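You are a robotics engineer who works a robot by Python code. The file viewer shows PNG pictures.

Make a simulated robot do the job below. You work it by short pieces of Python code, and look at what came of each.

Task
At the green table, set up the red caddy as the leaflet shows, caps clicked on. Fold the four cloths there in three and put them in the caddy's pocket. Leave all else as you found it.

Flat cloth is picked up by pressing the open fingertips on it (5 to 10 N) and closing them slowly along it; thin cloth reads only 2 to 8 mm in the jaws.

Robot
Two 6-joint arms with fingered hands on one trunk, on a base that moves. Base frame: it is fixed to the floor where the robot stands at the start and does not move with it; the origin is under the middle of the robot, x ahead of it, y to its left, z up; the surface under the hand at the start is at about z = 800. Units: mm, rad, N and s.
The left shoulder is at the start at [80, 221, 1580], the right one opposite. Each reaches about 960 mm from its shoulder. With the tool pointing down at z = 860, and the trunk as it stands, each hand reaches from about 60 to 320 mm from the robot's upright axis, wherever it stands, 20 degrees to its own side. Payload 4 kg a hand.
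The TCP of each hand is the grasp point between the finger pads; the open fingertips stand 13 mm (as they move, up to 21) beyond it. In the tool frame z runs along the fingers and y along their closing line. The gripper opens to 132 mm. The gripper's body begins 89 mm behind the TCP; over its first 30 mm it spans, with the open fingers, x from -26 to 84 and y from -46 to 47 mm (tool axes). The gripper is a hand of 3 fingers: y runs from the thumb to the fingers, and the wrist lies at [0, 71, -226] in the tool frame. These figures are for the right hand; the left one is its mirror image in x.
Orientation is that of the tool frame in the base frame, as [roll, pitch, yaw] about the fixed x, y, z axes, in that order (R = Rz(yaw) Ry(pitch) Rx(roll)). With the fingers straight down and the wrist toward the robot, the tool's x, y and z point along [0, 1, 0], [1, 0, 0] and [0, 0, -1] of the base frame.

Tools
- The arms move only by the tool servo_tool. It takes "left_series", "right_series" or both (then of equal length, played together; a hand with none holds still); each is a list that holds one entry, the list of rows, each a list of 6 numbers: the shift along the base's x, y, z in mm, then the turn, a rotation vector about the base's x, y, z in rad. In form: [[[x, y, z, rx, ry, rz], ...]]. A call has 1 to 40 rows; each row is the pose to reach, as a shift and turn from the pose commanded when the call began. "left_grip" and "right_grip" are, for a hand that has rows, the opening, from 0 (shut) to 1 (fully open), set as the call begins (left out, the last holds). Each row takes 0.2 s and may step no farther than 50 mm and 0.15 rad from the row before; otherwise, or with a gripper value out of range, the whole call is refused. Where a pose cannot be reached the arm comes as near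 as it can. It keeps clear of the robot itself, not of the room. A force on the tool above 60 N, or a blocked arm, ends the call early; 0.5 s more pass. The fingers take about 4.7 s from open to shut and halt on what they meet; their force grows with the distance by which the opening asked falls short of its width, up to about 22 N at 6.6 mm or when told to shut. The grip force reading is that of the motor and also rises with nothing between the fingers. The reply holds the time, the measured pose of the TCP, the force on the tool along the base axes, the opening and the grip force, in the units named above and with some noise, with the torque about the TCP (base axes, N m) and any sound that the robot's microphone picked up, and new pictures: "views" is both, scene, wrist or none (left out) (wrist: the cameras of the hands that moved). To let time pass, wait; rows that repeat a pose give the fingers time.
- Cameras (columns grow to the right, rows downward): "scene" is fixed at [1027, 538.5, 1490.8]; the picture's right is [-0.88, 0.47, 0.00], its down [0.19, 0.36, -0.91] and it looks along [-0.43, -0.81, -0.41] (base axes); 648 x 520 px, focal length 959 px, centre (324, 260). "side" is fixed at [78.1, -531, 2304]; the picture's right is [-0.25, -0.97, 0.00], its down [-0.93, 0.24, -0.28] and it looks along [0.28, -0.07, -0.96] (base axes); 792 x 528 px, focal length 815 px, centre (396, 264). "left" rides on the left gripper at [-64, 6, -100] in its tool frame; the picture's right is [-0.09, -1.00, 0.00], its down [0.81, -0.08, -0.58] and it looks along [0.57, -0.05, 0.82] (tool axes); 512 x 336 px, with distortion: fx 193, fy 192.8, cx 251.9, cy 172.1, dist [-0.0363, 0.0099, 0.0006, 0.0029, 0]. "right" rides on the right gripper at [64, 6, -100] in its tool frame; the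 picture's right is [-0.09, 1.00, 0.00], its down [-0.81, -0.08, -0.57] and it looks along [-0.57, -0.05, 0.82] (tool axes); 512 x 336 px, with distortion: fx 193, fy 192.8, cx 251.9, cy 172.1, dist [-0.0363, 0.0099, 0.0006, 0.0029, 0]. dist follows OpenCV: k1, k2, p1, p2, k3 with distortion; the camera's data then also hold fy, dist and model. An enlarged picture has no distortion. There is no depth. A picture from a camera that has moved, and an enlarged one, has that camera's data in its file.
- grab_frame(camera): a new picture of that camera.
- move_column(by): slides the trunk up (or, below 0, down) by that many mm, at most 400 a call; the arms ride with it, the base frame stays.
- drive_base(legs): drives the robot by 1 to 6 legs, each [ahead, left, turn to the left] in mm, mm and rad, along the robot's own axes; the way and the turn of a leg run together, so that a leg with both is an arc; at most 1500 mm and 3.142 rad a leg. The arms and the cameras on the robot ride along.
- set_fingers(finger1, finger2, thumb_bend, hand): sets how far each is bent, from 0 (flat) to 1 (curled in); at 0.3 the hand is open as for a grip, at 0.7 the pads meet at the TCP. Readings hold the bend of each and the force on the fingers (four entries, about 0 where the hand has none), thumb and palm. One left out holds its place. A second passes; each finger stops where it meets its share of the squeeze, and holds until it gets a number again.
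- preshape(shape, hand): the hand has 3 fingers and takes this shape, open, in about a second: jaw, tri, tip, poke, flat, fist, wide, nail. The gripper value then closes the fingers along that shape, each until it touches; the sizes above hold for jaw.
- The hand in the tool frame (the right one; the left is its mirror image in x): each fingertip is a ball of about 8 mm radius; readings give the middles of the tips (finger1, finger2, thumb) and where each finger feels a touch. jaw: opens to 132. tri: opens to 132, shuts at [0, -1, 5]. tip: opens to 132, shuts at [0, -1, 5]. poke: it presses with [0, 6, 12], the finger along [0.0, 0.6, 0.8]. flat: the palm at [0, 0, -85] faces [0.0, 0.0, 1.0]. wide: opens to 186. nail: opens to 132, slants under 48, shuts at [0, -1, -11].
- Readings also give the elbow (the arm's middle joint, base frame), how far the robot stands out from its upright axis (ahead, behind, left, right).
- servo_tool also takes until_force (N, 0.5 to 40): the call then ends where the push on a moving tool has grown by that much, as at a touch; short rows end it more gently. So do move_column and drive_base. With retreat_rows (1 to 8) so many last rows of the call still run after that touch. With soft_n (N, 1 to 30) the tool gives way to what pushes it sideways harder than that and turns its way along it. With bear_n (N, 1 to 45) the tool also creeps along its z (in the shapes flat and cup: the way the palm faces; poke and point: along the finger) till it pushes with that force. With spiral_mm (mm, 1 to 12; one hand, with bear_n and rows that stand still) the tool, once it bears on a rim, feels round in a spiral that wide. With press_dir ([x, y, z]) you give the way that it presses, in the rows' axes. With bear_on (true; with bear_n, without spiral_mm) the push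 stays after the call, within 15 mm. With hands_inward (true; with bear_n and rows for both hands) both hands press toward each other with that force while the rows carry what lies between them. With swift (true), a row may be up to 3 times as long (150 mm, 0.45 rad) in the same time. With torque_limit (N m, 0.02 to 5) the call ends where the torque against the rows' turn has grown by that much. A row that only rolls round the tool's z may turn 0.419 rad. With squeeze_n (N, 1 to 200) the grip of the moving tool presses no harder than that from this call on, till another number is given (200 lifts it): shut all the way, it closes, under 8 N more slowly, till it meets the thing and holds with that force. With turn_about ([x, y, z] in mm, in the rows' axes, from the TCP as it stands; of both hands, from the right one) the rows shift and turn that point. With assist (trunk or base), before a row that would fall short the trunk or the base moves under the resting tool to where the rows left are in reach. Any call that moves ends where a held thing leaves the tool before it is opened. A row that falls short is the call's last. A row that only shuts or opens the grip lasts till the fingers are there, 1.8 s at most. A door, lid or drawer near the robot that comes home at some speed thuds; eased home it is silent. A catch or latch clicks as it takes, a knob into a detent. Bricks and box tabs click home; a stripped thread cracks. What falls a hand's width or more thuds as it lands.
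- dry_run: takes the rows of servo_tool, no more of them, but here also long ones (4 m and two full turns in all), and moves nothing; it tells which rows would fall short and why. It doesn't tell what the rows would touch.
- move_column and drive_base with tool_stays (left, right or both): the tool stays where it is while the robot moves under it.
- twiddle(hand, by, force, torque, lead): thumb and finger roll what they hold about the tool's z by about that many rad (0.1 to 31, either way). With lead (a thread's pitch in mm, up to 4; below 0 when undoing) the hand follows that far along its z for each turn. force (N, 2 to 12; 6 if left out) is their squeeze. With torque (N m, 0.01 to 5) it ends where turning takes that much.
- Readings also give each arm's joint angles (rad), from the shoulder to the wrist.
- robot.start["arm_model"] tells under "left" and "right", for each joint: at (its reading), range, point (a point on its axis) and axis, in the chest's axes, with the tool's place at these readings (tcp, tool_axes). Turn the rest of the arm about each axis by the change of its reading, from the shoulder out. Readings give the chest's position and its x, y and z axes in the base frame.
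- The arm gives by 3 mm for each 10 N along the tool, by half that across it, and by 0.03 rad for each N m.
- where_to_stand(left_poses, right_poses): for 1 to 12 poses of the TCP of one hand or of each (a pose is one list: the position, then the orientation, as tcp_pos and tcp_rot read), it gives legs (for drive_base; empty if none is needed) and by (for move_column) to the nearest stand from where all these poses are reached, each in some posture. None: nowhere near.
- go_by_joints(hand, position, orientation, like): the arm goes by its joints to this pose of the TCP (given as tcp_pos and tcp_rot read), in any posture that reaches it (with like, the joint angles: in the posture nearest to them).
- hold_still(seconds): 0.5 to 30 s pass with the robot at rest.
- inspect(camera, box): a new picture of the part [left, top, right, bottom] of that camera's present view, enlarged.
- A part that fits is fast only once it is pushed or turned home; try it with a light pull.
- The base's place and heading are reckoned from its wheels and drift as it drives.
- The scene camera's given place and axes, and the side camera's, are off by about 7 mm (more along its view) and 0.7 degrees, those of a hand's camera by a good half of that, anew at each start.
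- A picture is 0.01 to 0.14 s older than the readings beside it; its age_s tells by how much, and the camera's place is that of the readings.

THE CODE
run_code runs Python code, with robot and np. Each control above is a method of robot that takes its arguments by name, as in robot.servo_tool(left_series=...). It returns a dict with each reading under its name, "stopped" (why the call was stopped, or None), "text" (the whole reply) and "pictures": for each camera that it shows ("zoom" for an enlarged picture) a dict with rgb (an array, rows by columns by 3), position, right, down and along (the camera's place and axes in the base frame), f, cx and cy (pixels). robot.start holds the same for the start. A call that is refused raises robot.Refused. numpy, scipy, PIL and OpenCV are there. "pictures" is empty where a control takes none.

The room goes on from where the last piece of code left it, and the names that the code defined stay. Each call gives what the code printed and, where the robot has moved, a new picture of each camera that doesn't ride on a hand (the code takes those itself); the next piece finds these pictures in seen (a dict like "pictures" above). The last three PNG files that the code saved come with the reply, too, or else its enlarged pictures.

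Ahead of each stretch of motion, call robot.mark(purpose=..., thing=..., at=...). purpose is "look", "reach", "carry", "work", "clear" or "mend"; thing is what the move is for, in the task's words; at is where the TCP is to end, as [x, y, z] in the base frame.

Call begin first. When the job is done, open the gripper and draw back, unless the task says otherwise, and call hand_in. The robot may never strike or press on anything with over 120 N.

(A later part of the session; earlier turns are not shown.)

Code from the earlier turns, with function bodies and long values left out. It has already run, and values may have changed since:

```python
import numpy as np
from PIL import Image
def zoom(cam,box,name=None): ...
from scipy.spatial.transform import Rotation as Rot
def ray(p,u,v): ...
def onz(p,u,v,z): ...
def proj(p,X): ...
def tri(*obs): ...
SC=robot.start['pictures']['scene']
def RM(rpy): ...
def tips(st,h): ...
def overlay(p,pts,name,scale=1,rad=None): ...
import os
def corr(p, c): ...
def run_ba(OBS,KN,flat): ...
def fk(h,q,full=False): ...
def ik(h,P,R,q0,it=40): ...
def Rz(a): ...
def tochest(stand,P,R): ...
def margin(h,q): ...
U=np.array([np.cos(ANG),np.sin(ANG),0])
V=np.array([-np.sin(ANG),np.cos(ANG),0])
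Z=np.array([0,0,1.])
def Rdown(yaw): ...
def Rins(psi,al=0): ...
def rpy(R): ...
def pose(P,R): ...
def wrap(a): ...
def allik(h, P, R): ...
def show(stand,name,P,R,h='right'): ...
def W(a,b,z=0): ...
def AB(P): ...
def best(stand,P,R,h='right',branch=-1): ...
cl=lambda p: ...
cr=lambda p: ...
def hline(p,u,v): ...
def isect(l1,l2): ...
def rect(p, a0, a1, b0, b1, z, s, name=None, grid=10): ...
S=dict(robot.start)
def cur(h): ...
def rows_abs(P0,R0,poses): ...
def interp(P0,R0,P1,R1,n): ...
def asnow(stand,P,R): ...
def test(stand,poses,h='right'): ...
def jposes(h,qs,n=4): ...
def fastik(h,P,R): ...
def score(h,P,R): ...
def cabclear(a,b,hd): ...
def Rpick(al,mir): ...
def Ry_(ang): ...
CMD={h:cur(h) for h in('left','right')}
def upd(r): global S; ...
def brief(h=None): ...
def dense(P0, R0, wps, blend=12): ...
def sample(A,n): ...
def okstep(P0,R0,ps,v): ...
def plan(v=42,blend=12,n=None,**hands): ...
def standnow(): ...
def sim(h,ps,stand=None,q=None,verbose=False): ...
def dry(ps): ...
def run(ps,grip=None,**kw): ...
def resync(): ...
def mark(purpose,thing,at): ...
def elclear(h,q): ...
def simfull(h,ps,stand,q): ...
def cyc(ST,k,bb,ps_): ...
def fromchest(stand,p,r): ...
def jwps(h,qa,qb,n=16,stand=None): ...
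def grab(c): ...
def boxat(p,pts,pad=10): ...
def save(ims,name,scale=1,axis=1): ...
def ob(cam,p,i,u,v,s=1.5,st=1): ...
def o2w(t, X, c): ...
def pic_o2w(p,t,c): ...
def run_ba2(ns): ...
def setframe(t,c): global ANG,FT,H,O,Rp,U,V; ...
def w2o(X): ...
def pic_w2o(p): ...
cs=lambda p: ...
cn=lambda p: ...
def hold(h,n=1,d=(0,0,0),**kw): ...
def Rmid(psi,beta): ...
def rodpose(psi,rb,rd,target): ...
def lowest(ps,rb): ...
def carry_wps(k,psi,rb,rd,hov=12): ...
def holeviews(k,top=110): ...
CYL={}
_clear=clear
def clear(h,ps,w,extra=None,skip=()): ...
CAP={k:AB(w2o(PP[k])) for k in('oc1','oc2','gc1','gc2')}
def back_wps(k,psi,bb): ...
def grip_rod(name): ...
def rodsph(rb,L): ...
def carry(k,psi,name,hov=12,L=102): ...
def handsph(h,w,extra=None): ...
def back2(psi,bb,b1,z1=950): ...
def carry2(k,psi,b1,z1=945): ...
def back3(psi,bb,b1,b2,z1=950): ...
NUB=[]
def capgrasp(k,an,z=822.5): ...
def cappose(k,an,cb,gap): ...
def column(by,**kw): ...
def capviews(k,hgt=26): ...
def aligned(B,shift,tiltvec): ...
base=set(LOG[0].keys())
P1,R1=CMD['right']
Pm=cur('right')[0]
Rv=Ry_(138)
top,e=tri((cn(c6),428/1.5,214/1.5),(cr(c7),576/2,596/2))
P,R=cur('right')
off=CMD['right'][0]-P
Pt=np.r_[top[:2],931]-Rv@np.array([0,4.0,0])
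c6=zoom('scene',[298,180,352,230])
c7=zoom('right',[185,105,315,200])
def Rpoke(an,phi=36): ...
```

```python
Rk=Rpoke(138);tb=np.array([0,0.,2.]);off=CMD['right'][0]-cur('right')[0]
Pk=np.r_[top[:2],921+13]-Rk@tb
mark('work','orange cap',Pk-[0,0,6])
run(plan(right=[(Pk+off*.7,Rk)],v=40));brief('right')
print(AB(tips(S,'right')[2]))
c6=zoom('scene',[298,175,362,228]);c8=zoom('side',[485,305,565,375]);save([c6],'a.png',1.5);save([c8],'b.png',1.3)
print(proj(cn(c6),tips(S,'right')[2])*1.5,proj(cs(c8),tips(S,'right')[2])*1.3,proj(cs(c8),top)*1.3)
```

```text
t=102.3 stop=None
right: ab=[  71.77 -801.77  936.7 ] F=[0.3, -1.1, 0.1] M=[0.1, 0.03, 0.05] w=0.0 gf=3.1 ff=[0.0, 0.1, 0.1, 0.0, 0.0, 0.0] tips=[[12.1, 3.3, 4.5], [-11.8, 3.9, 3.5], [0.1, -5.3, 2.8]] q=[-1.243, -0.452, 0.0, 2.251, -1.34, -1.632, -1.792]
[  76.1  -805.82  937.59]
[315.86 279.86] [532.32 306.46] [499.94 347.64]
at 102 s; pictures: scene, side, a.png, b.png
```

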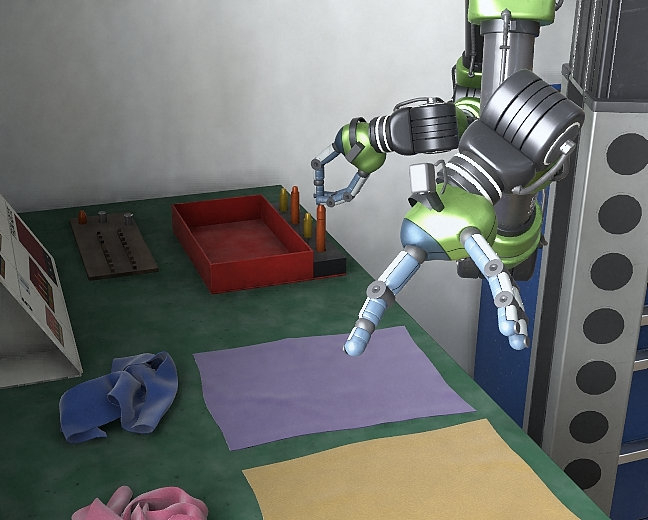

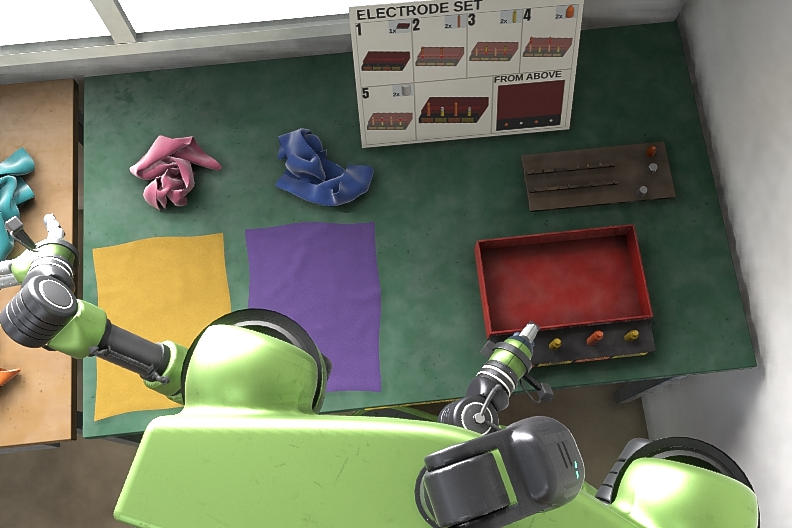

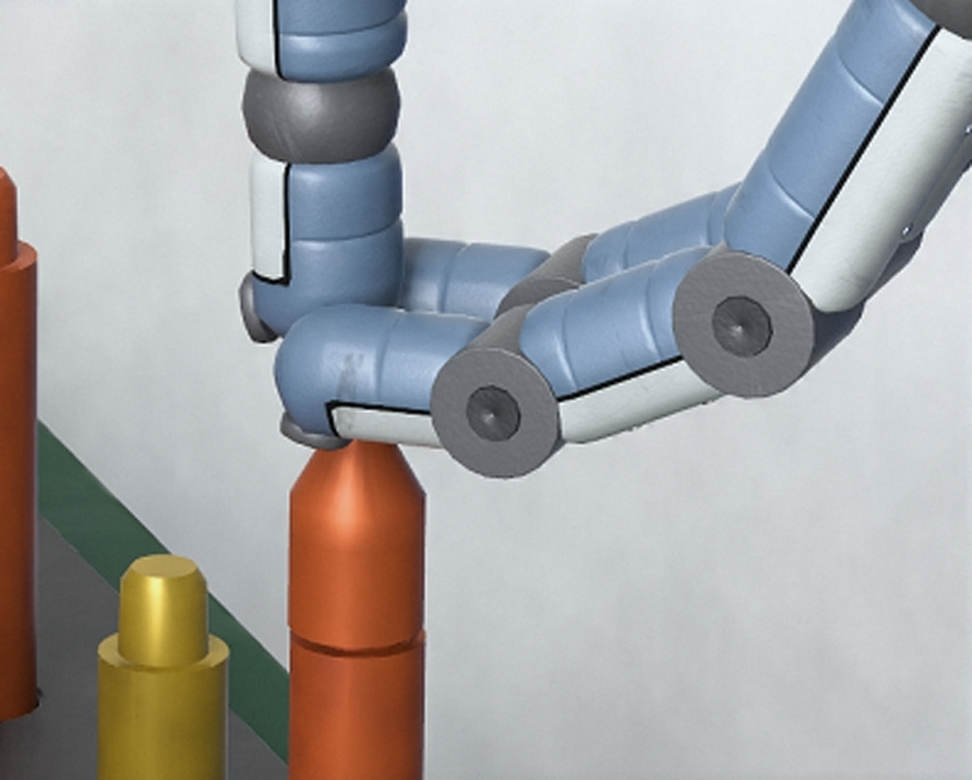

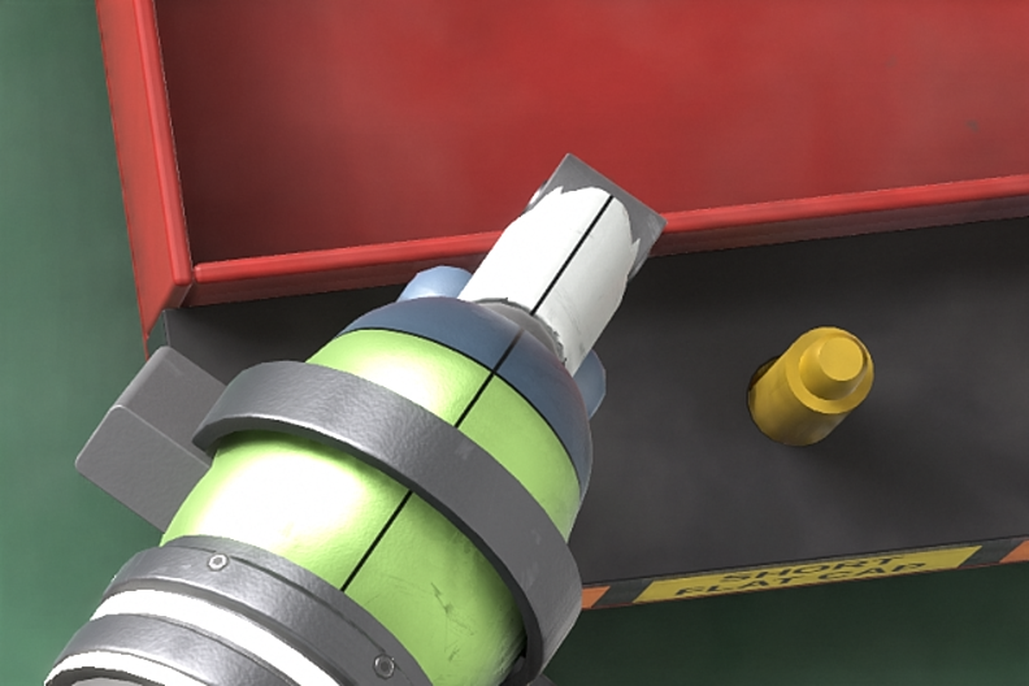

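```python
def yh(an): return np.cos(np.radians(an))*U+np.sin(np.radians(an))*V
P1,R1=CMD['right'];P1=P1+4.3*yh(138)
mark('work','orange cap',cur('right')[0]+4.3*yh(138)+[0,0,-12])
F0=np.array(S['right_contact_force'])
pp=[(P1+[0,0,-d]-.2*max(0,d-9.5)*yh(138),R1) for d in (2,4.5,7,9,11,13,15,17,19)]
run({'right':pp},until_force=22);brief('right');print(S.get('right_touch'),(np.array(S['right_contact_force'])-F0)@yh(138),[k for k in S if k not in base])
c6=zoom('scene',[298,175,362,228]);save([c6],'a.png',1.5)
```

```text
t=104.4 stop=None
right: ab=[  68.75 -798.37  923.9 ] F=[-1.4, 0.3, 17.3] M=[0.06, -0.04, 0.08] w=0.0 gf=4.7 ff=[0.1, 0.0, 0.0, 0.1, 19.2, 0.1] tips=[[12.3, 2.2, 4.2], [-12.2, 3.0, 4.7], [-0.1, -6.3, 2.5]] q=[-1.262, -0.456, 0.0, 2.211, -1.347, -1.639, -1.742]
heard: snap
[None, None, [-0.2, -2.0, 7.3]] 2.1631671248871256 ['right_touch', 'heard']
at 104 s; pictures: scene, side, a.png
```

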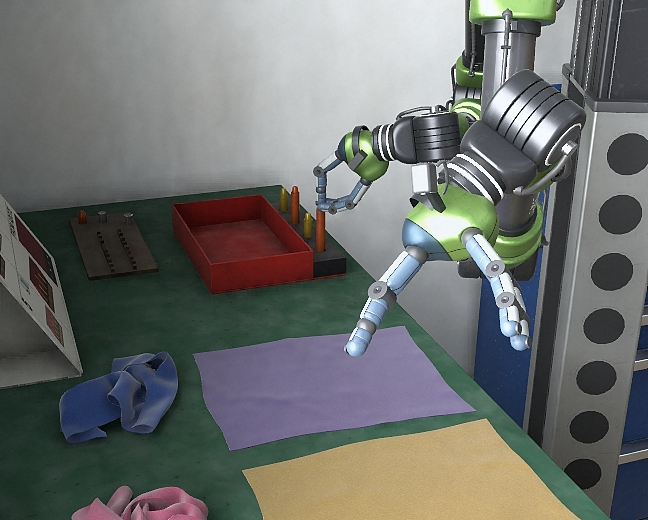

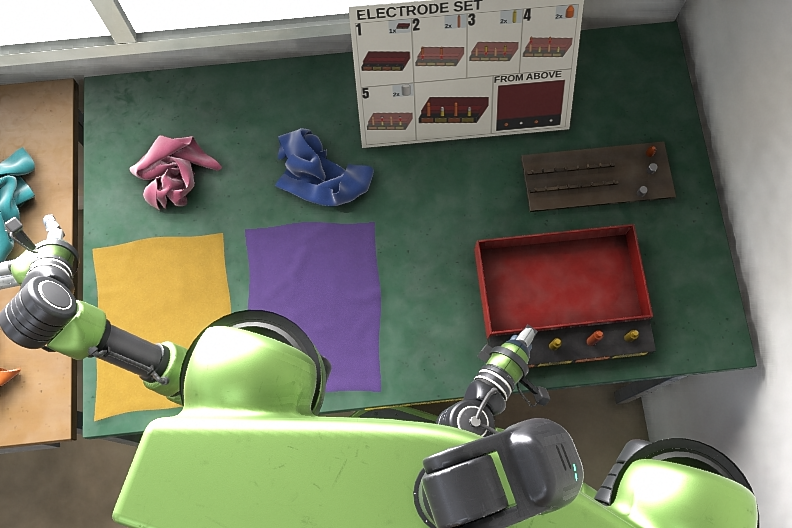

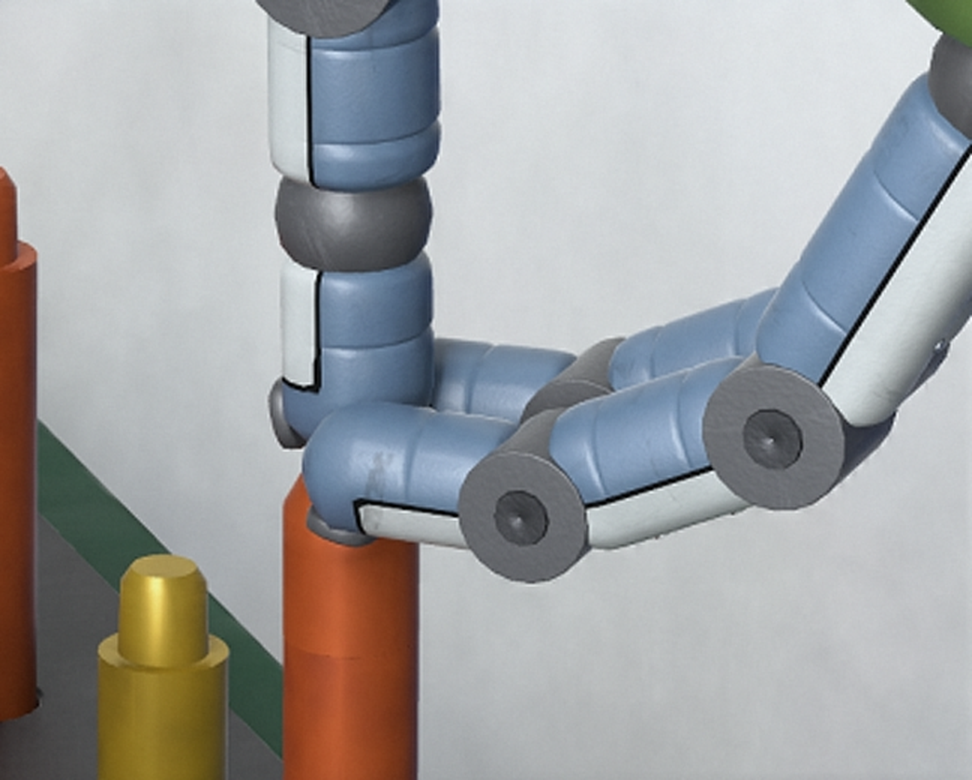

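```python
del CYL['oc1']
g,Rg=capgrasp('oc2',107,824)
P,R=CMD['right'];Pm=cur('right')[0]
mark('clear','orange cap',Pm+[0,0,22])
w=[(np.r_[Pm[:2],950],R),(W(250,-960,985),Rpoke(122,15)),(g+[0,0,130+40],Rg)]
ps=plan(right=w,v=42,blend=20)
s_=sim('right',ps['right']);c_=clear('right',ps['right'],22);print(len(ps['right']),s_,dry(ps).split('\n')[0],c_)
print(sim('right',[(g+[0,0,40],Rg),(g,Rg)],(*standnow()[:3],1260),s_['q']))
if s_['err']<.002:
    mark('reach','orange cap',g)
    run(ps,grip={'right':22/132});brief('right')
    column(-130);brief('right')
    z1=zoom('right',[150,70,350,220]);save([z1],'a.png',2)
    c6=zoom('scene',[298,185,362,238]);save([c6],'b.png',1.2)
```

```text
15 {'worst': (np.float64(0.26), 2, array([-0.97, -0.37,  0.  ,  2.31, -1.19, -1.5 , -1.97])), 'err': np.float64(0.0), 'jump': np.float64(0.26), 'q': array([-0.05,  0.97,  0.  ,  0.73, -0.56, -1.29, -2.17])} every row is in reach {'r1': (-1, 1.25, 18)}
{'worst': (np.float64(0.56), 1, array([-0.05,  0.98,  0.  ,  0.59, -0.59, -1.18, -2.1 ])), 'err': np.float64(0.0), 'jump': np.float64(0.14), 'q': array([-0.05,  0.98,  0.  ,  0.59, -0.59, -1.18, -2.1 ])}
t=108.7 stop=None
right: ab=[  443.01 -1130.4    995.2 ] F=[-0.2, -0.2, -0.2] M=[0.01, -0.04, 0.01] w=20.6 gf=0.2 ff=[0.0, 0.0, 0.1, 0.0, 0.0, 0.0] tips=[[12.7, 19.1, 5.2], [-12.4, 18.8, 6.3], [0.3, -20.6, 4.7]] q=[-0.051, 0.956, 0.0, 0.778, -0.562, -1.311, -2.185]
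t=110.9 stop=None
right: ab=[  441.9  -1130.46   865.8 ] F=[-0.4, -0.5, 0.0] M=[0.09, -0.07, 0.03] w=20.6 gf=0.1 ff=[0.0, 0.1, 0.1, 0.0, 0.0, 0.1] tips=[[12.7, 19.1, 5.2], [-12.4, 18.8, 6.3], [0.3, -20.6, 4.7]] q=[-0.051, 0.953, 0.0, 0.784, -0.562, -1.312, -2.187]
at 111 s; pictures: scene, side, a.png, b.png
```

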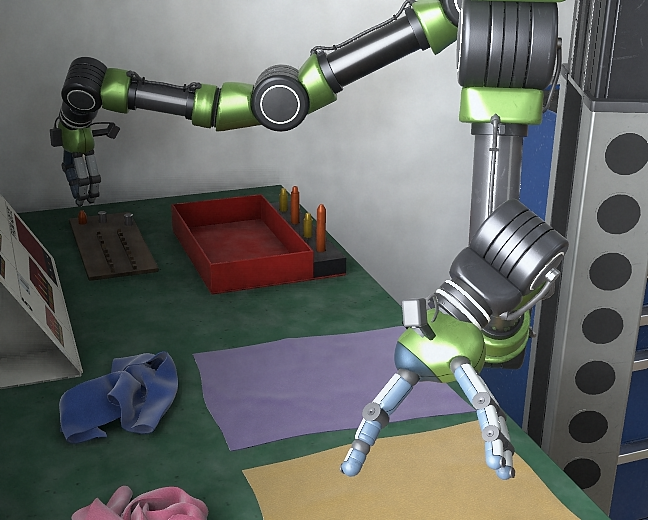

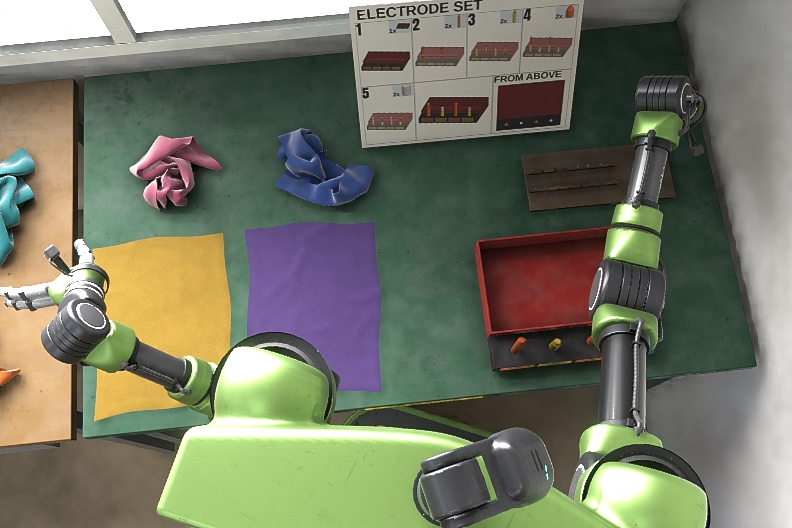

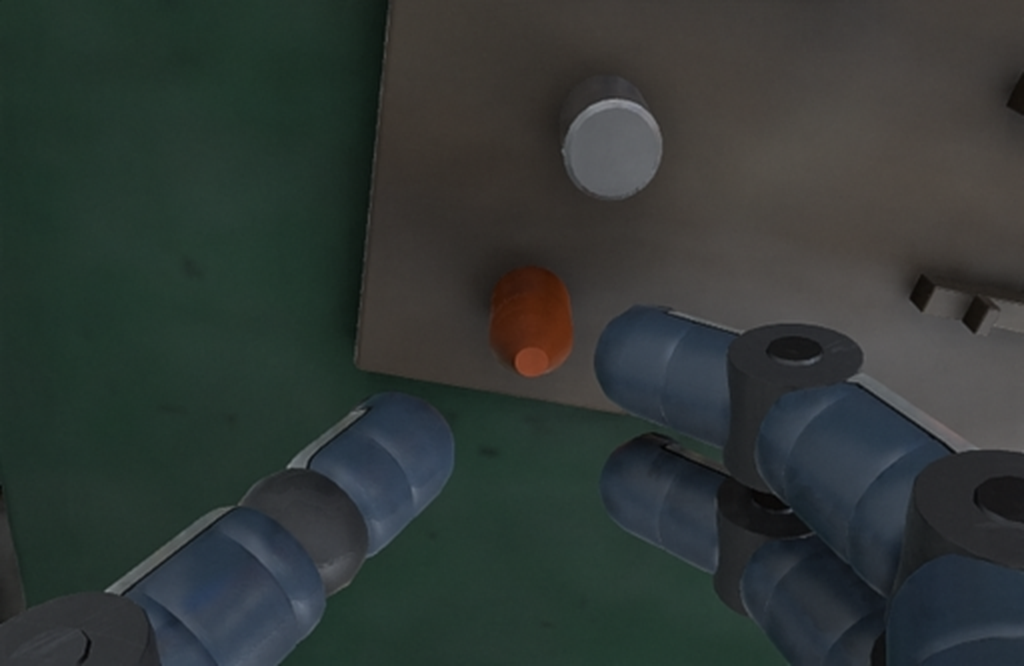

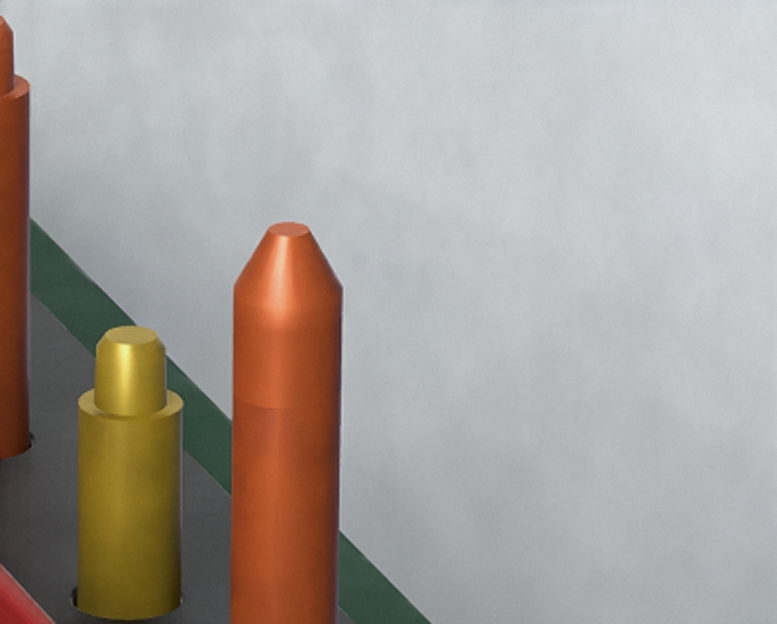

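```python
def takecap(X,name,zg=824.2):
    P,R=cur('right');off=CMD['right'][0]-P
    g=np.r_[X[:2],zg]-2.6*R[:,1]*[1,1,0]
    mark('reach',name,g)
    Rc=CMD['right'][1];dz=P[2]-zg
    if dz>12: run(plan(right=[(g+off+[0,0,min(22,dz*.6)],Rc),(g+off,Rc)],v=16),until_force=8)
    else: run({'right':[(g+off,Rc)]})
    brief('right')
    if S['stopped']: return False
    hold('right',4,grip={'right':0},squeeze_n=9);brief('right');print(S.get('right_touch'));return True
X=onz(cr(z1),265.5,180,833.6);print(AB(X),CAP['oc2'],AB(onz(cr(z1),306.5,75,827.7)),CAP['gc2'])
takecap((X+W(*CAP['oc2']))/2,'orange cap')
z1=zoom('right',[170,110,330,220]);save([z1],'a.png',2)
```

```text
[  442.68 -1129.49   833.6 ] [  443.06 -1128.52   833.43] [  405.35 -1123.58   827.7 ] [  405.1  -1122.41   828.18]
t=113.0 stop=None
right: ab=[  444.35 -1131.32   823.9 ] F=[-0.1, -0.3, 0.0] M=[0.04, -0.02, 0.02] w=20.6 gf=0.0 ff=[0.0, 0.0, 0.0, 0.0, 0.0, 0.0] tips=[[12.7, 19.1, 5.2], [-12.4, 18.8, 6.3], [0.3, -20.6, 4.7]] q=[-0.051, 0.972, 0.0, 0.625, -0.586, -1.196, -2.108]
t=115.0 stop=None
right: ab=[  444.37 -1131.41   823.6 ] F=[-0.3, -0.1, 0.0] M=[0.01, -0.05, 0.02] w=4.9 gf=7.4 ff=[3.7, 3.7, 0.1, 0.0, 7.1, 0.0] tips=[[12.5, 11.9, 4.8], [-12.5, 9.5, 4.6], [0.8, -11.1, 3.7]] q=[-0.051, 0.97, 0.0, 0.625, -0.586, -1.196, -2.108]
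[[7.3, 6.8, 3.4], [-5.7, 7.2, 5.3], [0.6, -5.7, 3.0]]
at 115 s; pictures: scene, side, a.png
```

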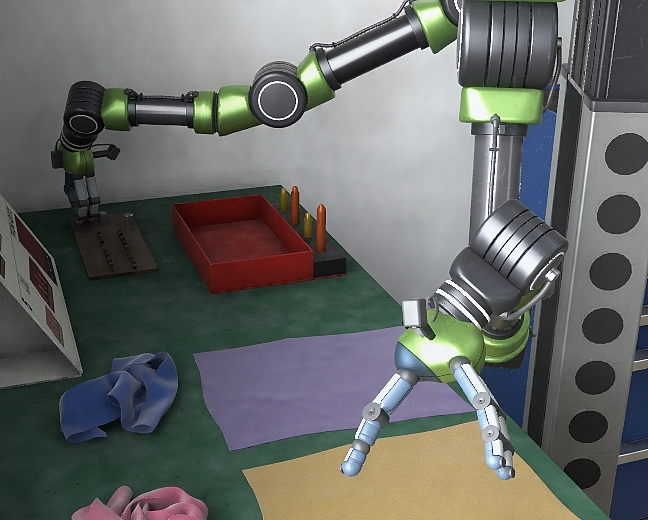

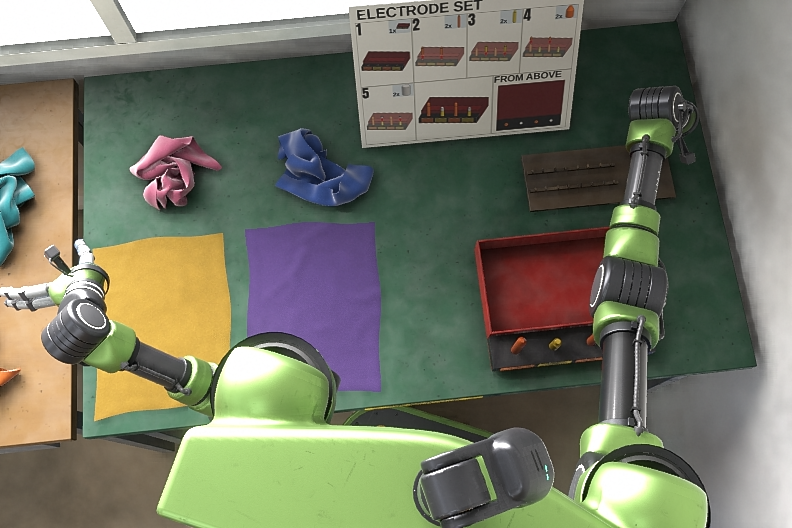

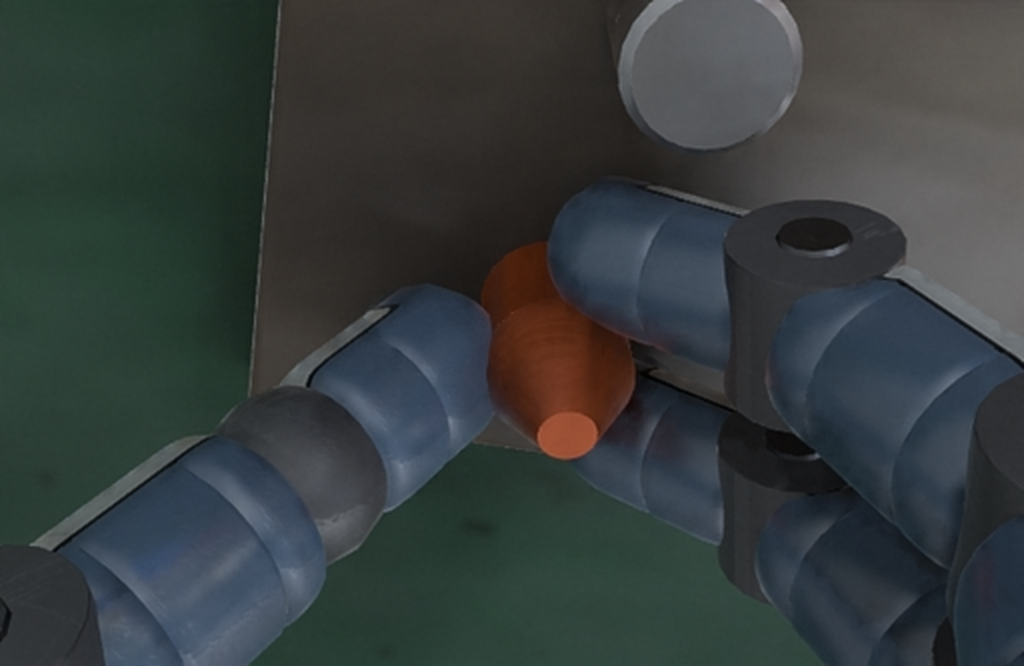

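```python
del CYL['oc2']
P,R=cur('right');cb=np.array([0.3,3.8,P[2]-807.6-.5])
Pe,Re=cappose(2,135,cb,6)
mark('carry','orange cap',Pe)
column(125);brief('right')
P,R=CMD['right']
ps=plan(right=[(np.r_[Pe[:2],948],Re),(Pe,Re)],v=38,blend=12)
s_=sim('right',ps['right']);c_=clear('right',ps['right'],8,[(0,3,8,8)]);print(len(ps['right']),s_,dry(ps).split('\n')[0],c_)
if s_['err']<.002 and S['right_finger forces'][4]>3:
    run(ps);brief('right');va,vb,vc=capviews(2)
    save([np.array(Image.open('c.png'))],'b.png');os.remove('c.png')
```

```text
t=117.2 stop=None
right: ab=[  444.93 -1131.84   948.  ] F=[-0.2, -0.2, -0.8] M=[0.02, -0.03, 0.01] w=4.9 gf=8.0 ff=[4.2, 3.6, 0.0, 0.0, 7.5, 0.0] tips=[[12.5, 11.9, 4.8], [-11.8, 9.5, 5.6], [0.8, -11.1, 3.7]] q=[-0.051, 0.974, 0.0, 0.62, -0.586, -1.192, -2.107]
13 {'worst': (np.float64(0.17), 11, array([-0.15, -0.27,  0.  ,  2.4 , -0.34, -1.52, -2.69])), 'err': np.float64(0.0), 'jump': np.float64(0.28), 'q': array([-0.16, -0.29,  0.  ,  2.38, -0.34, -1.48, -2.67])} every row is in reach {'r3': (-8, 12.75, 39)}
t=120.4 stop=None
right: ab=[  74.53 -942.14  929.  ] F=[0.0, -0.4, -0.1] M=[0.08, 0.0, 0.01] w=5.5 gf=9.0 ff=[6.1, 5.1, 0.0, 0.0, 8.7, 0.1] tips=[[12.5, 11.9, 4.8], [-11.9, 9.3, 4.8], [0.8, -11.1, 3.7]] q=[-0.152, -0.293, 0.0, 2.391, -0.337, -1.478, -2.683]
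at 120 s; pictures: scene, side, a.png, b.png
```

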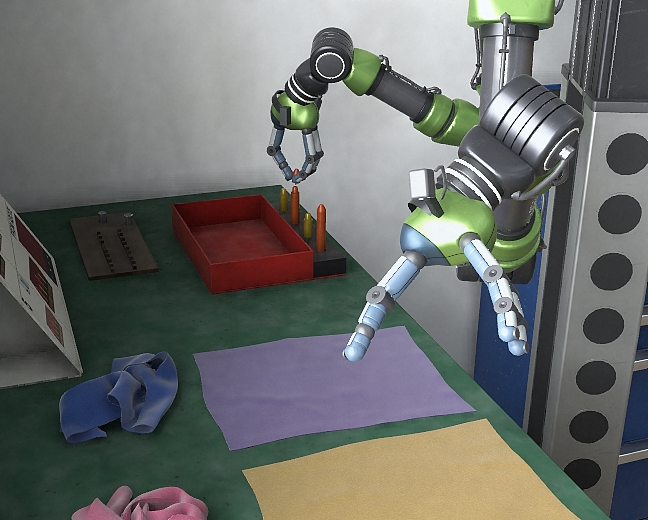

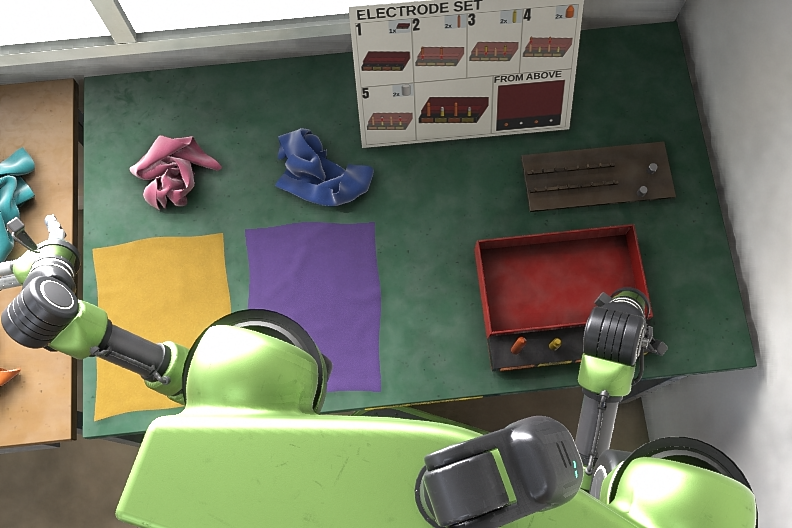

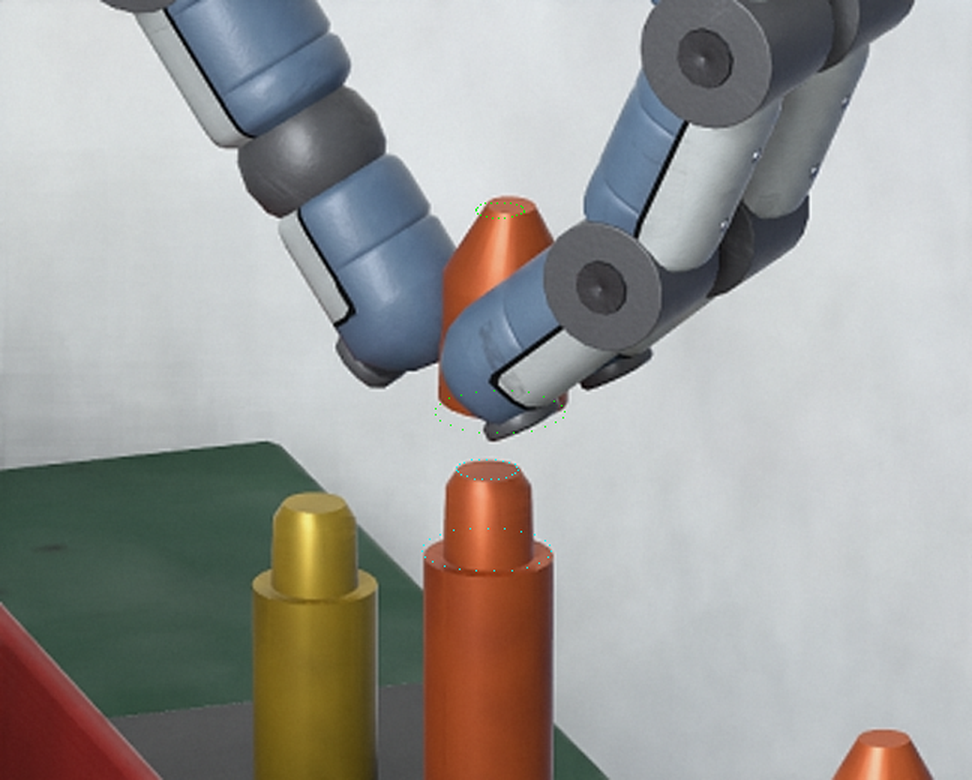

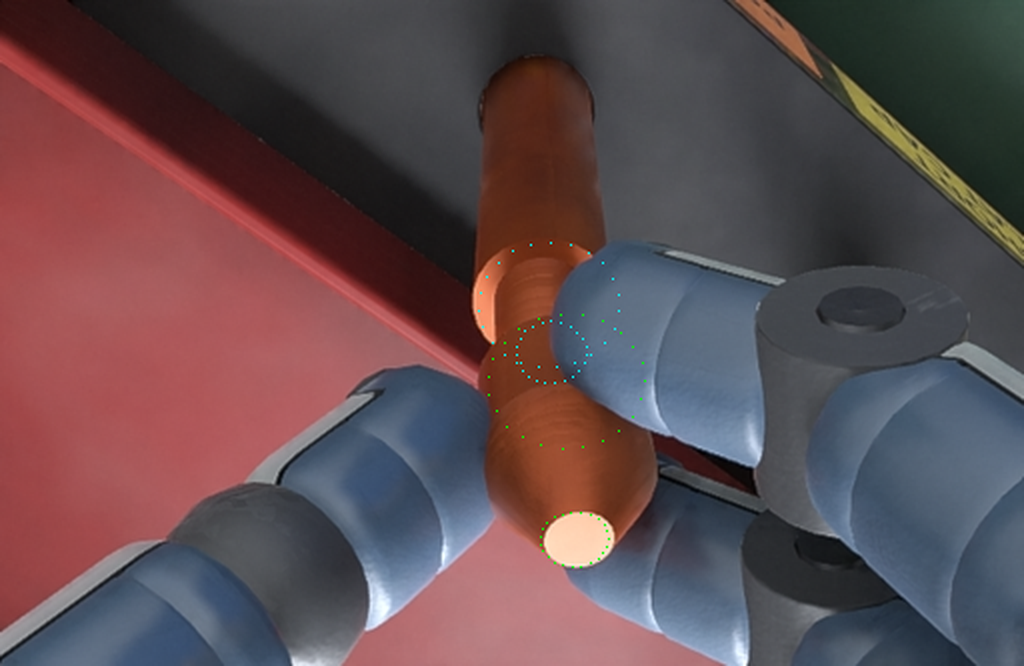

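```python
SR=cn(SC)['right']*[1,1,0];SR/=np.linalg.norm(SR)
def setcap(k,name,top_uv,nub_uv,botx,hgt):
    top,e=tri((cn(va),top_uv[0]/1.5,top_uv[1]/1.5),(cr(vc),top_uv[2]/2,top_uv[3]/2))
    nb,e2=tri((cn(va),nub_uv[0]/1.5,nub_uv[1]/1.5),(cr(vc),nub_uv[2]/2,nub_uv[3]/2))
    B=top-[0,0,hgt];u0=proj(cn(va),B)[0];u1=proj(cn(va),B+SR)[0];lat=(botx/1.5-u0)/(u1-u0);B=B+SR*lat
    print('top',AB(top),e,'nub',AB(nb),e2,'lat',lat,'B',AB(B))
    ax=(top-B)/np.linalg.norm(top-B);P1,R1=aligned(B,(nb-B)*[1,1,0],np.cross(ax,Z))
    dz=B[2]-(nb[2]-9.0)+1
    mark('work',name,P1+[0,0,-dz])
    run({'right':[(P1+[0,0,-d],R1) for d in np.linspace(0,dz,9)[1:]]},until_force=5);brief('right')
    return nb
nb=setcap(2,'orange cap',(511,205,578,540),(488,470,547,352),503.5,26)
c6=zoom('scene',boxat(cn(SC),[nb+[0,0,45],nb-[0,0,25]],12));save([c6],'a.png',1.3)
```

```text
top [  70.63 -939.67  940.2 ] [0.4, 0.4] nub [  73.1  -940.63  905.9 ] [0.2, 0.2] lat -0.4795268879046101 B [  71.08 -939.84  914.2 ]
t=122.4 stop=None
right: ab=[  77.18 -943.67  910.4 ] F=[-0.4, 0.1, -0.1] M=[-0.01, -0.05, 0.02] w=5.5 gf=9.1 ff=[6.6, 5.1, 0.1, 0.0, 8.6, 0.0] tips=[[11.9, 10.5, 4.3], [-11.9, 9.3, 4.8], [0.8, -11.1, 3.7]] q=[-0.148, -0.298, 0.0, 2.339, -0.337, -1.435, -2.67]
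at 122 s; pictures: scene, side, a.png
```

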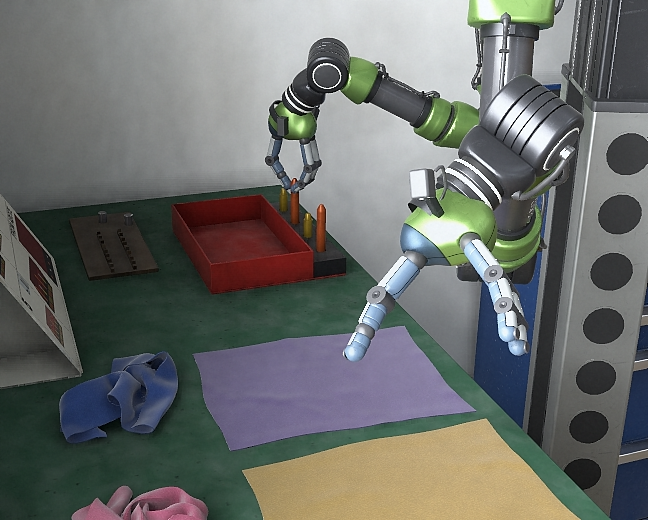

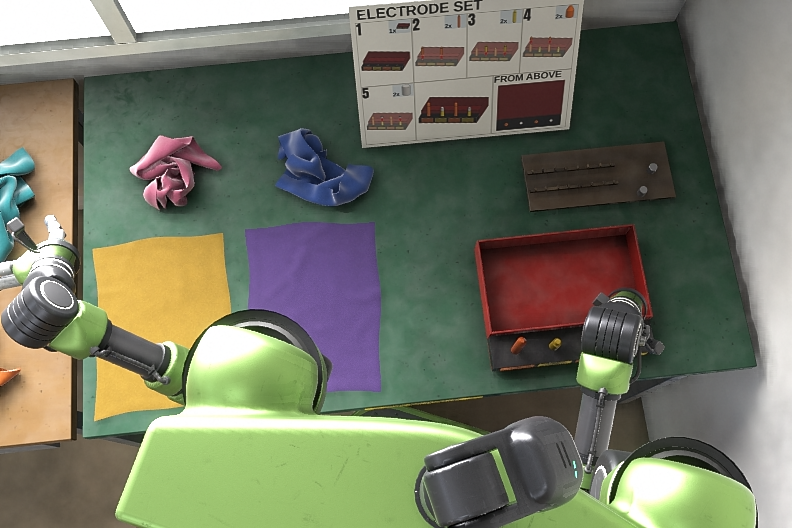

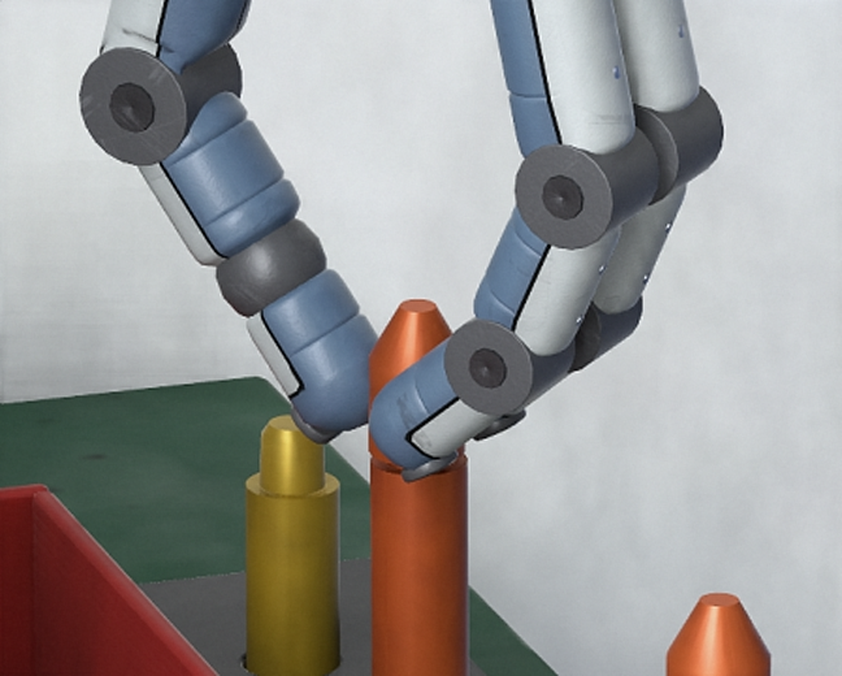

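```python
TB=np.array([0,-4.6,2.8])
def topoke(nb,ztop,an,name):
    P,R=CMD['right'];mark('work',name,np.r_[nb[:2],ztop+5])
    hold('right',1,grip={'right':16/132},squeeze_n=200)
    off=CMD['right'][0]-cur('right')[0]
    run(plan(right=[(np.r_[P[:2],ztop+18],R)],v=20))
    Rk=Rpoke(an);Pk=np.r_[nb[:2],ztop+15.5]-Rk@TB
    run(plan(right=[(Pk+off*.8,Rk)],v=36),grip={'right':0});brief('right')
    c6=zoom('scene',boxat(cn(SC),[np.r_[nb[:2],ztop+35],np.r_[nb[:2],ztop-35]],12));c7=zoom('right',[185,105,315,200])
    save([c6],'a.png',1.5);save([c7],'b.png',2);t=tips(S,'right')[2]
    print('thumb',AB(t),'cap',AB(nb),proj(cn(c6),t)*1.5,proj(cn(c6),np.r_[nb[:2],ztop])*1.5,proj(cr(c7),np.r_[nb[:2],ztop])*2)
    return c6,c7
c6,c7=topoke(nb,921.5,134,'orange cap')
```

```text
t=126.4 stop=None
right: ab=[  68.36 -936.57  937.4 ] F=[0.4, -0.8, 0.0] M=[0.05, 0.04, 0.01] w=0.0 gf=2.6 ff=[0.1, 0.0, 0.1, 0.0, 0.0, 0.0] tips=[[12.1, 4.2, 4.6], [-11.7, 4.2, 5.5], [0.1, -3.6, 3.8]] q=[-0.616, -0.641, 0.0, 2.368, -1.206, -1.08, -1.888]
thumb [  71.89 -940.32  936.46] cap [  73.1  -940.63  905.9 ] [494.86 291.7 ] [485.96 392.23] [569.94 384.71]
at 126 s; pictures: scene, side, a.png, b.png
```

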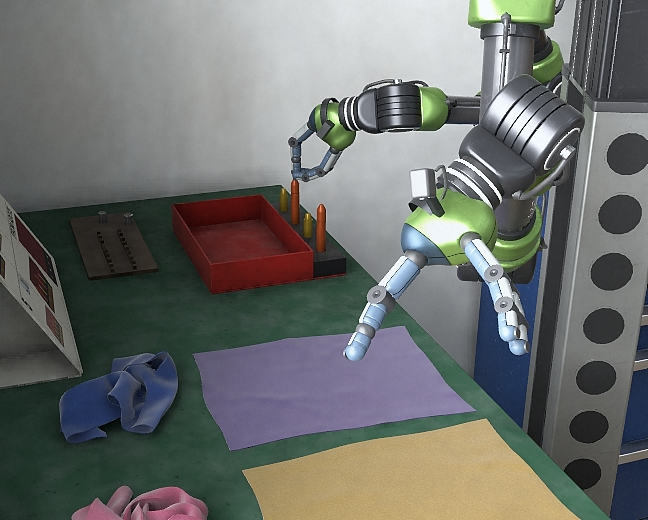

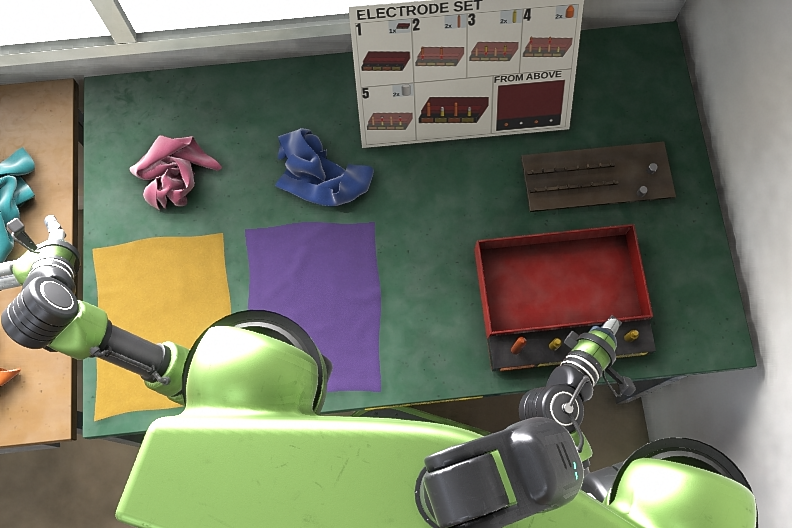

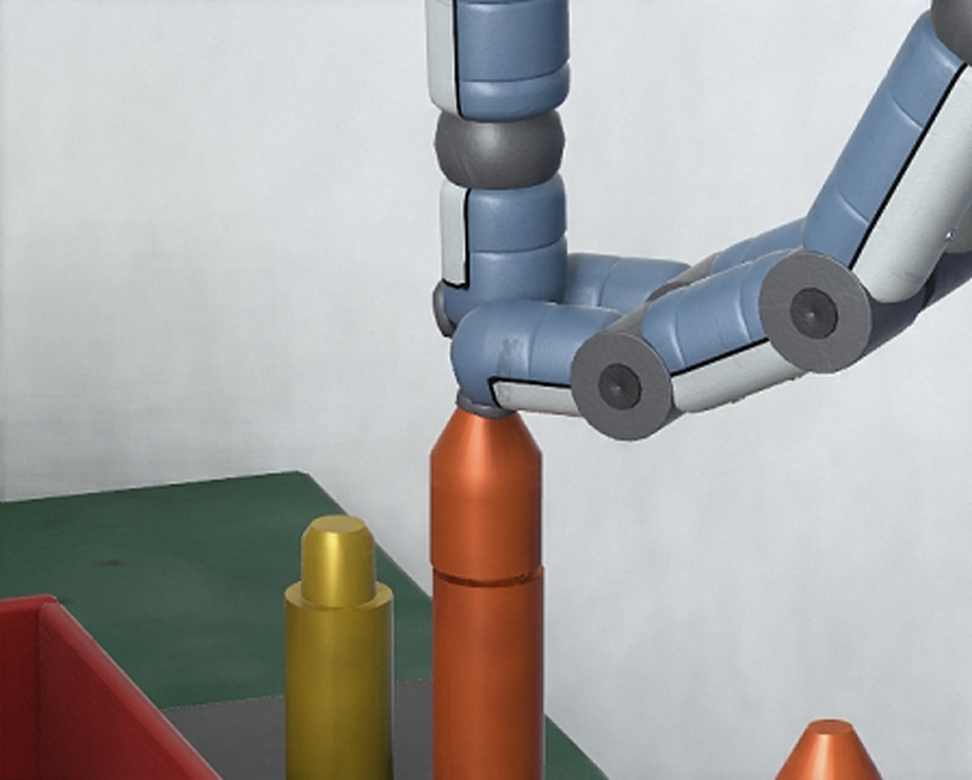

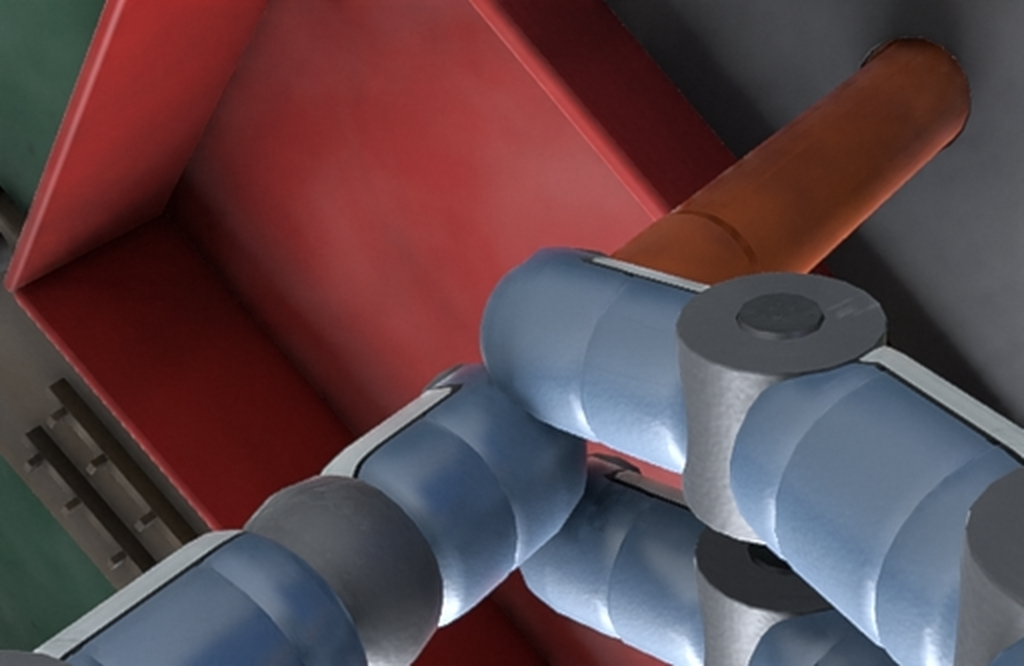

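```python
def poke(an,shift,ztop,name,depth=19):
    P1,R1=CMD['right'];P1=P1+shift;gap=tips(S,'right')[2][2]-ztop-9.2
    mark('work',name,cur('right')[0]+shift+[0,0,-gap-5])
    ds=list(np.linspace(0,gap,3)[1:])+list(gap+np.arange(2,depth-7+.1,2))
    run({'right':[(P1+[0,0,-d]-.14*max(0,d-gap-2)*yh(an),R1) for d in ds]},until_force=22);brief('right')
poke(134,-2.8*yh(134),921.5,'orange cap')
c6=zoom('scene',boxat(cn(SC),[nb+[0,0,45],nb-[0,0,25]],12));save([c6],'a.png',1.3)
```

```text
t=128.3 stop=None
right: ab=[  71.14 -938.99  925.7 ] F=[0.4, -0.5, 13.4] M=[0.02, -0.01, 0.0] w=0.0 gf=5.1 ff=[0.0, 0.0, 0.0, 0.0, 16.3, 0.0] tips=[[12.7, 2.3, 5.1], [-12.4, 2.3, 4.4], [-0.2, -5.0, 3.2]] q=[-0.595, -0.635, 0.0, 2.327, -1.225, -1.047, -1.852]
heard: snap
at 128 s; pictures: scene, side, a.png
```

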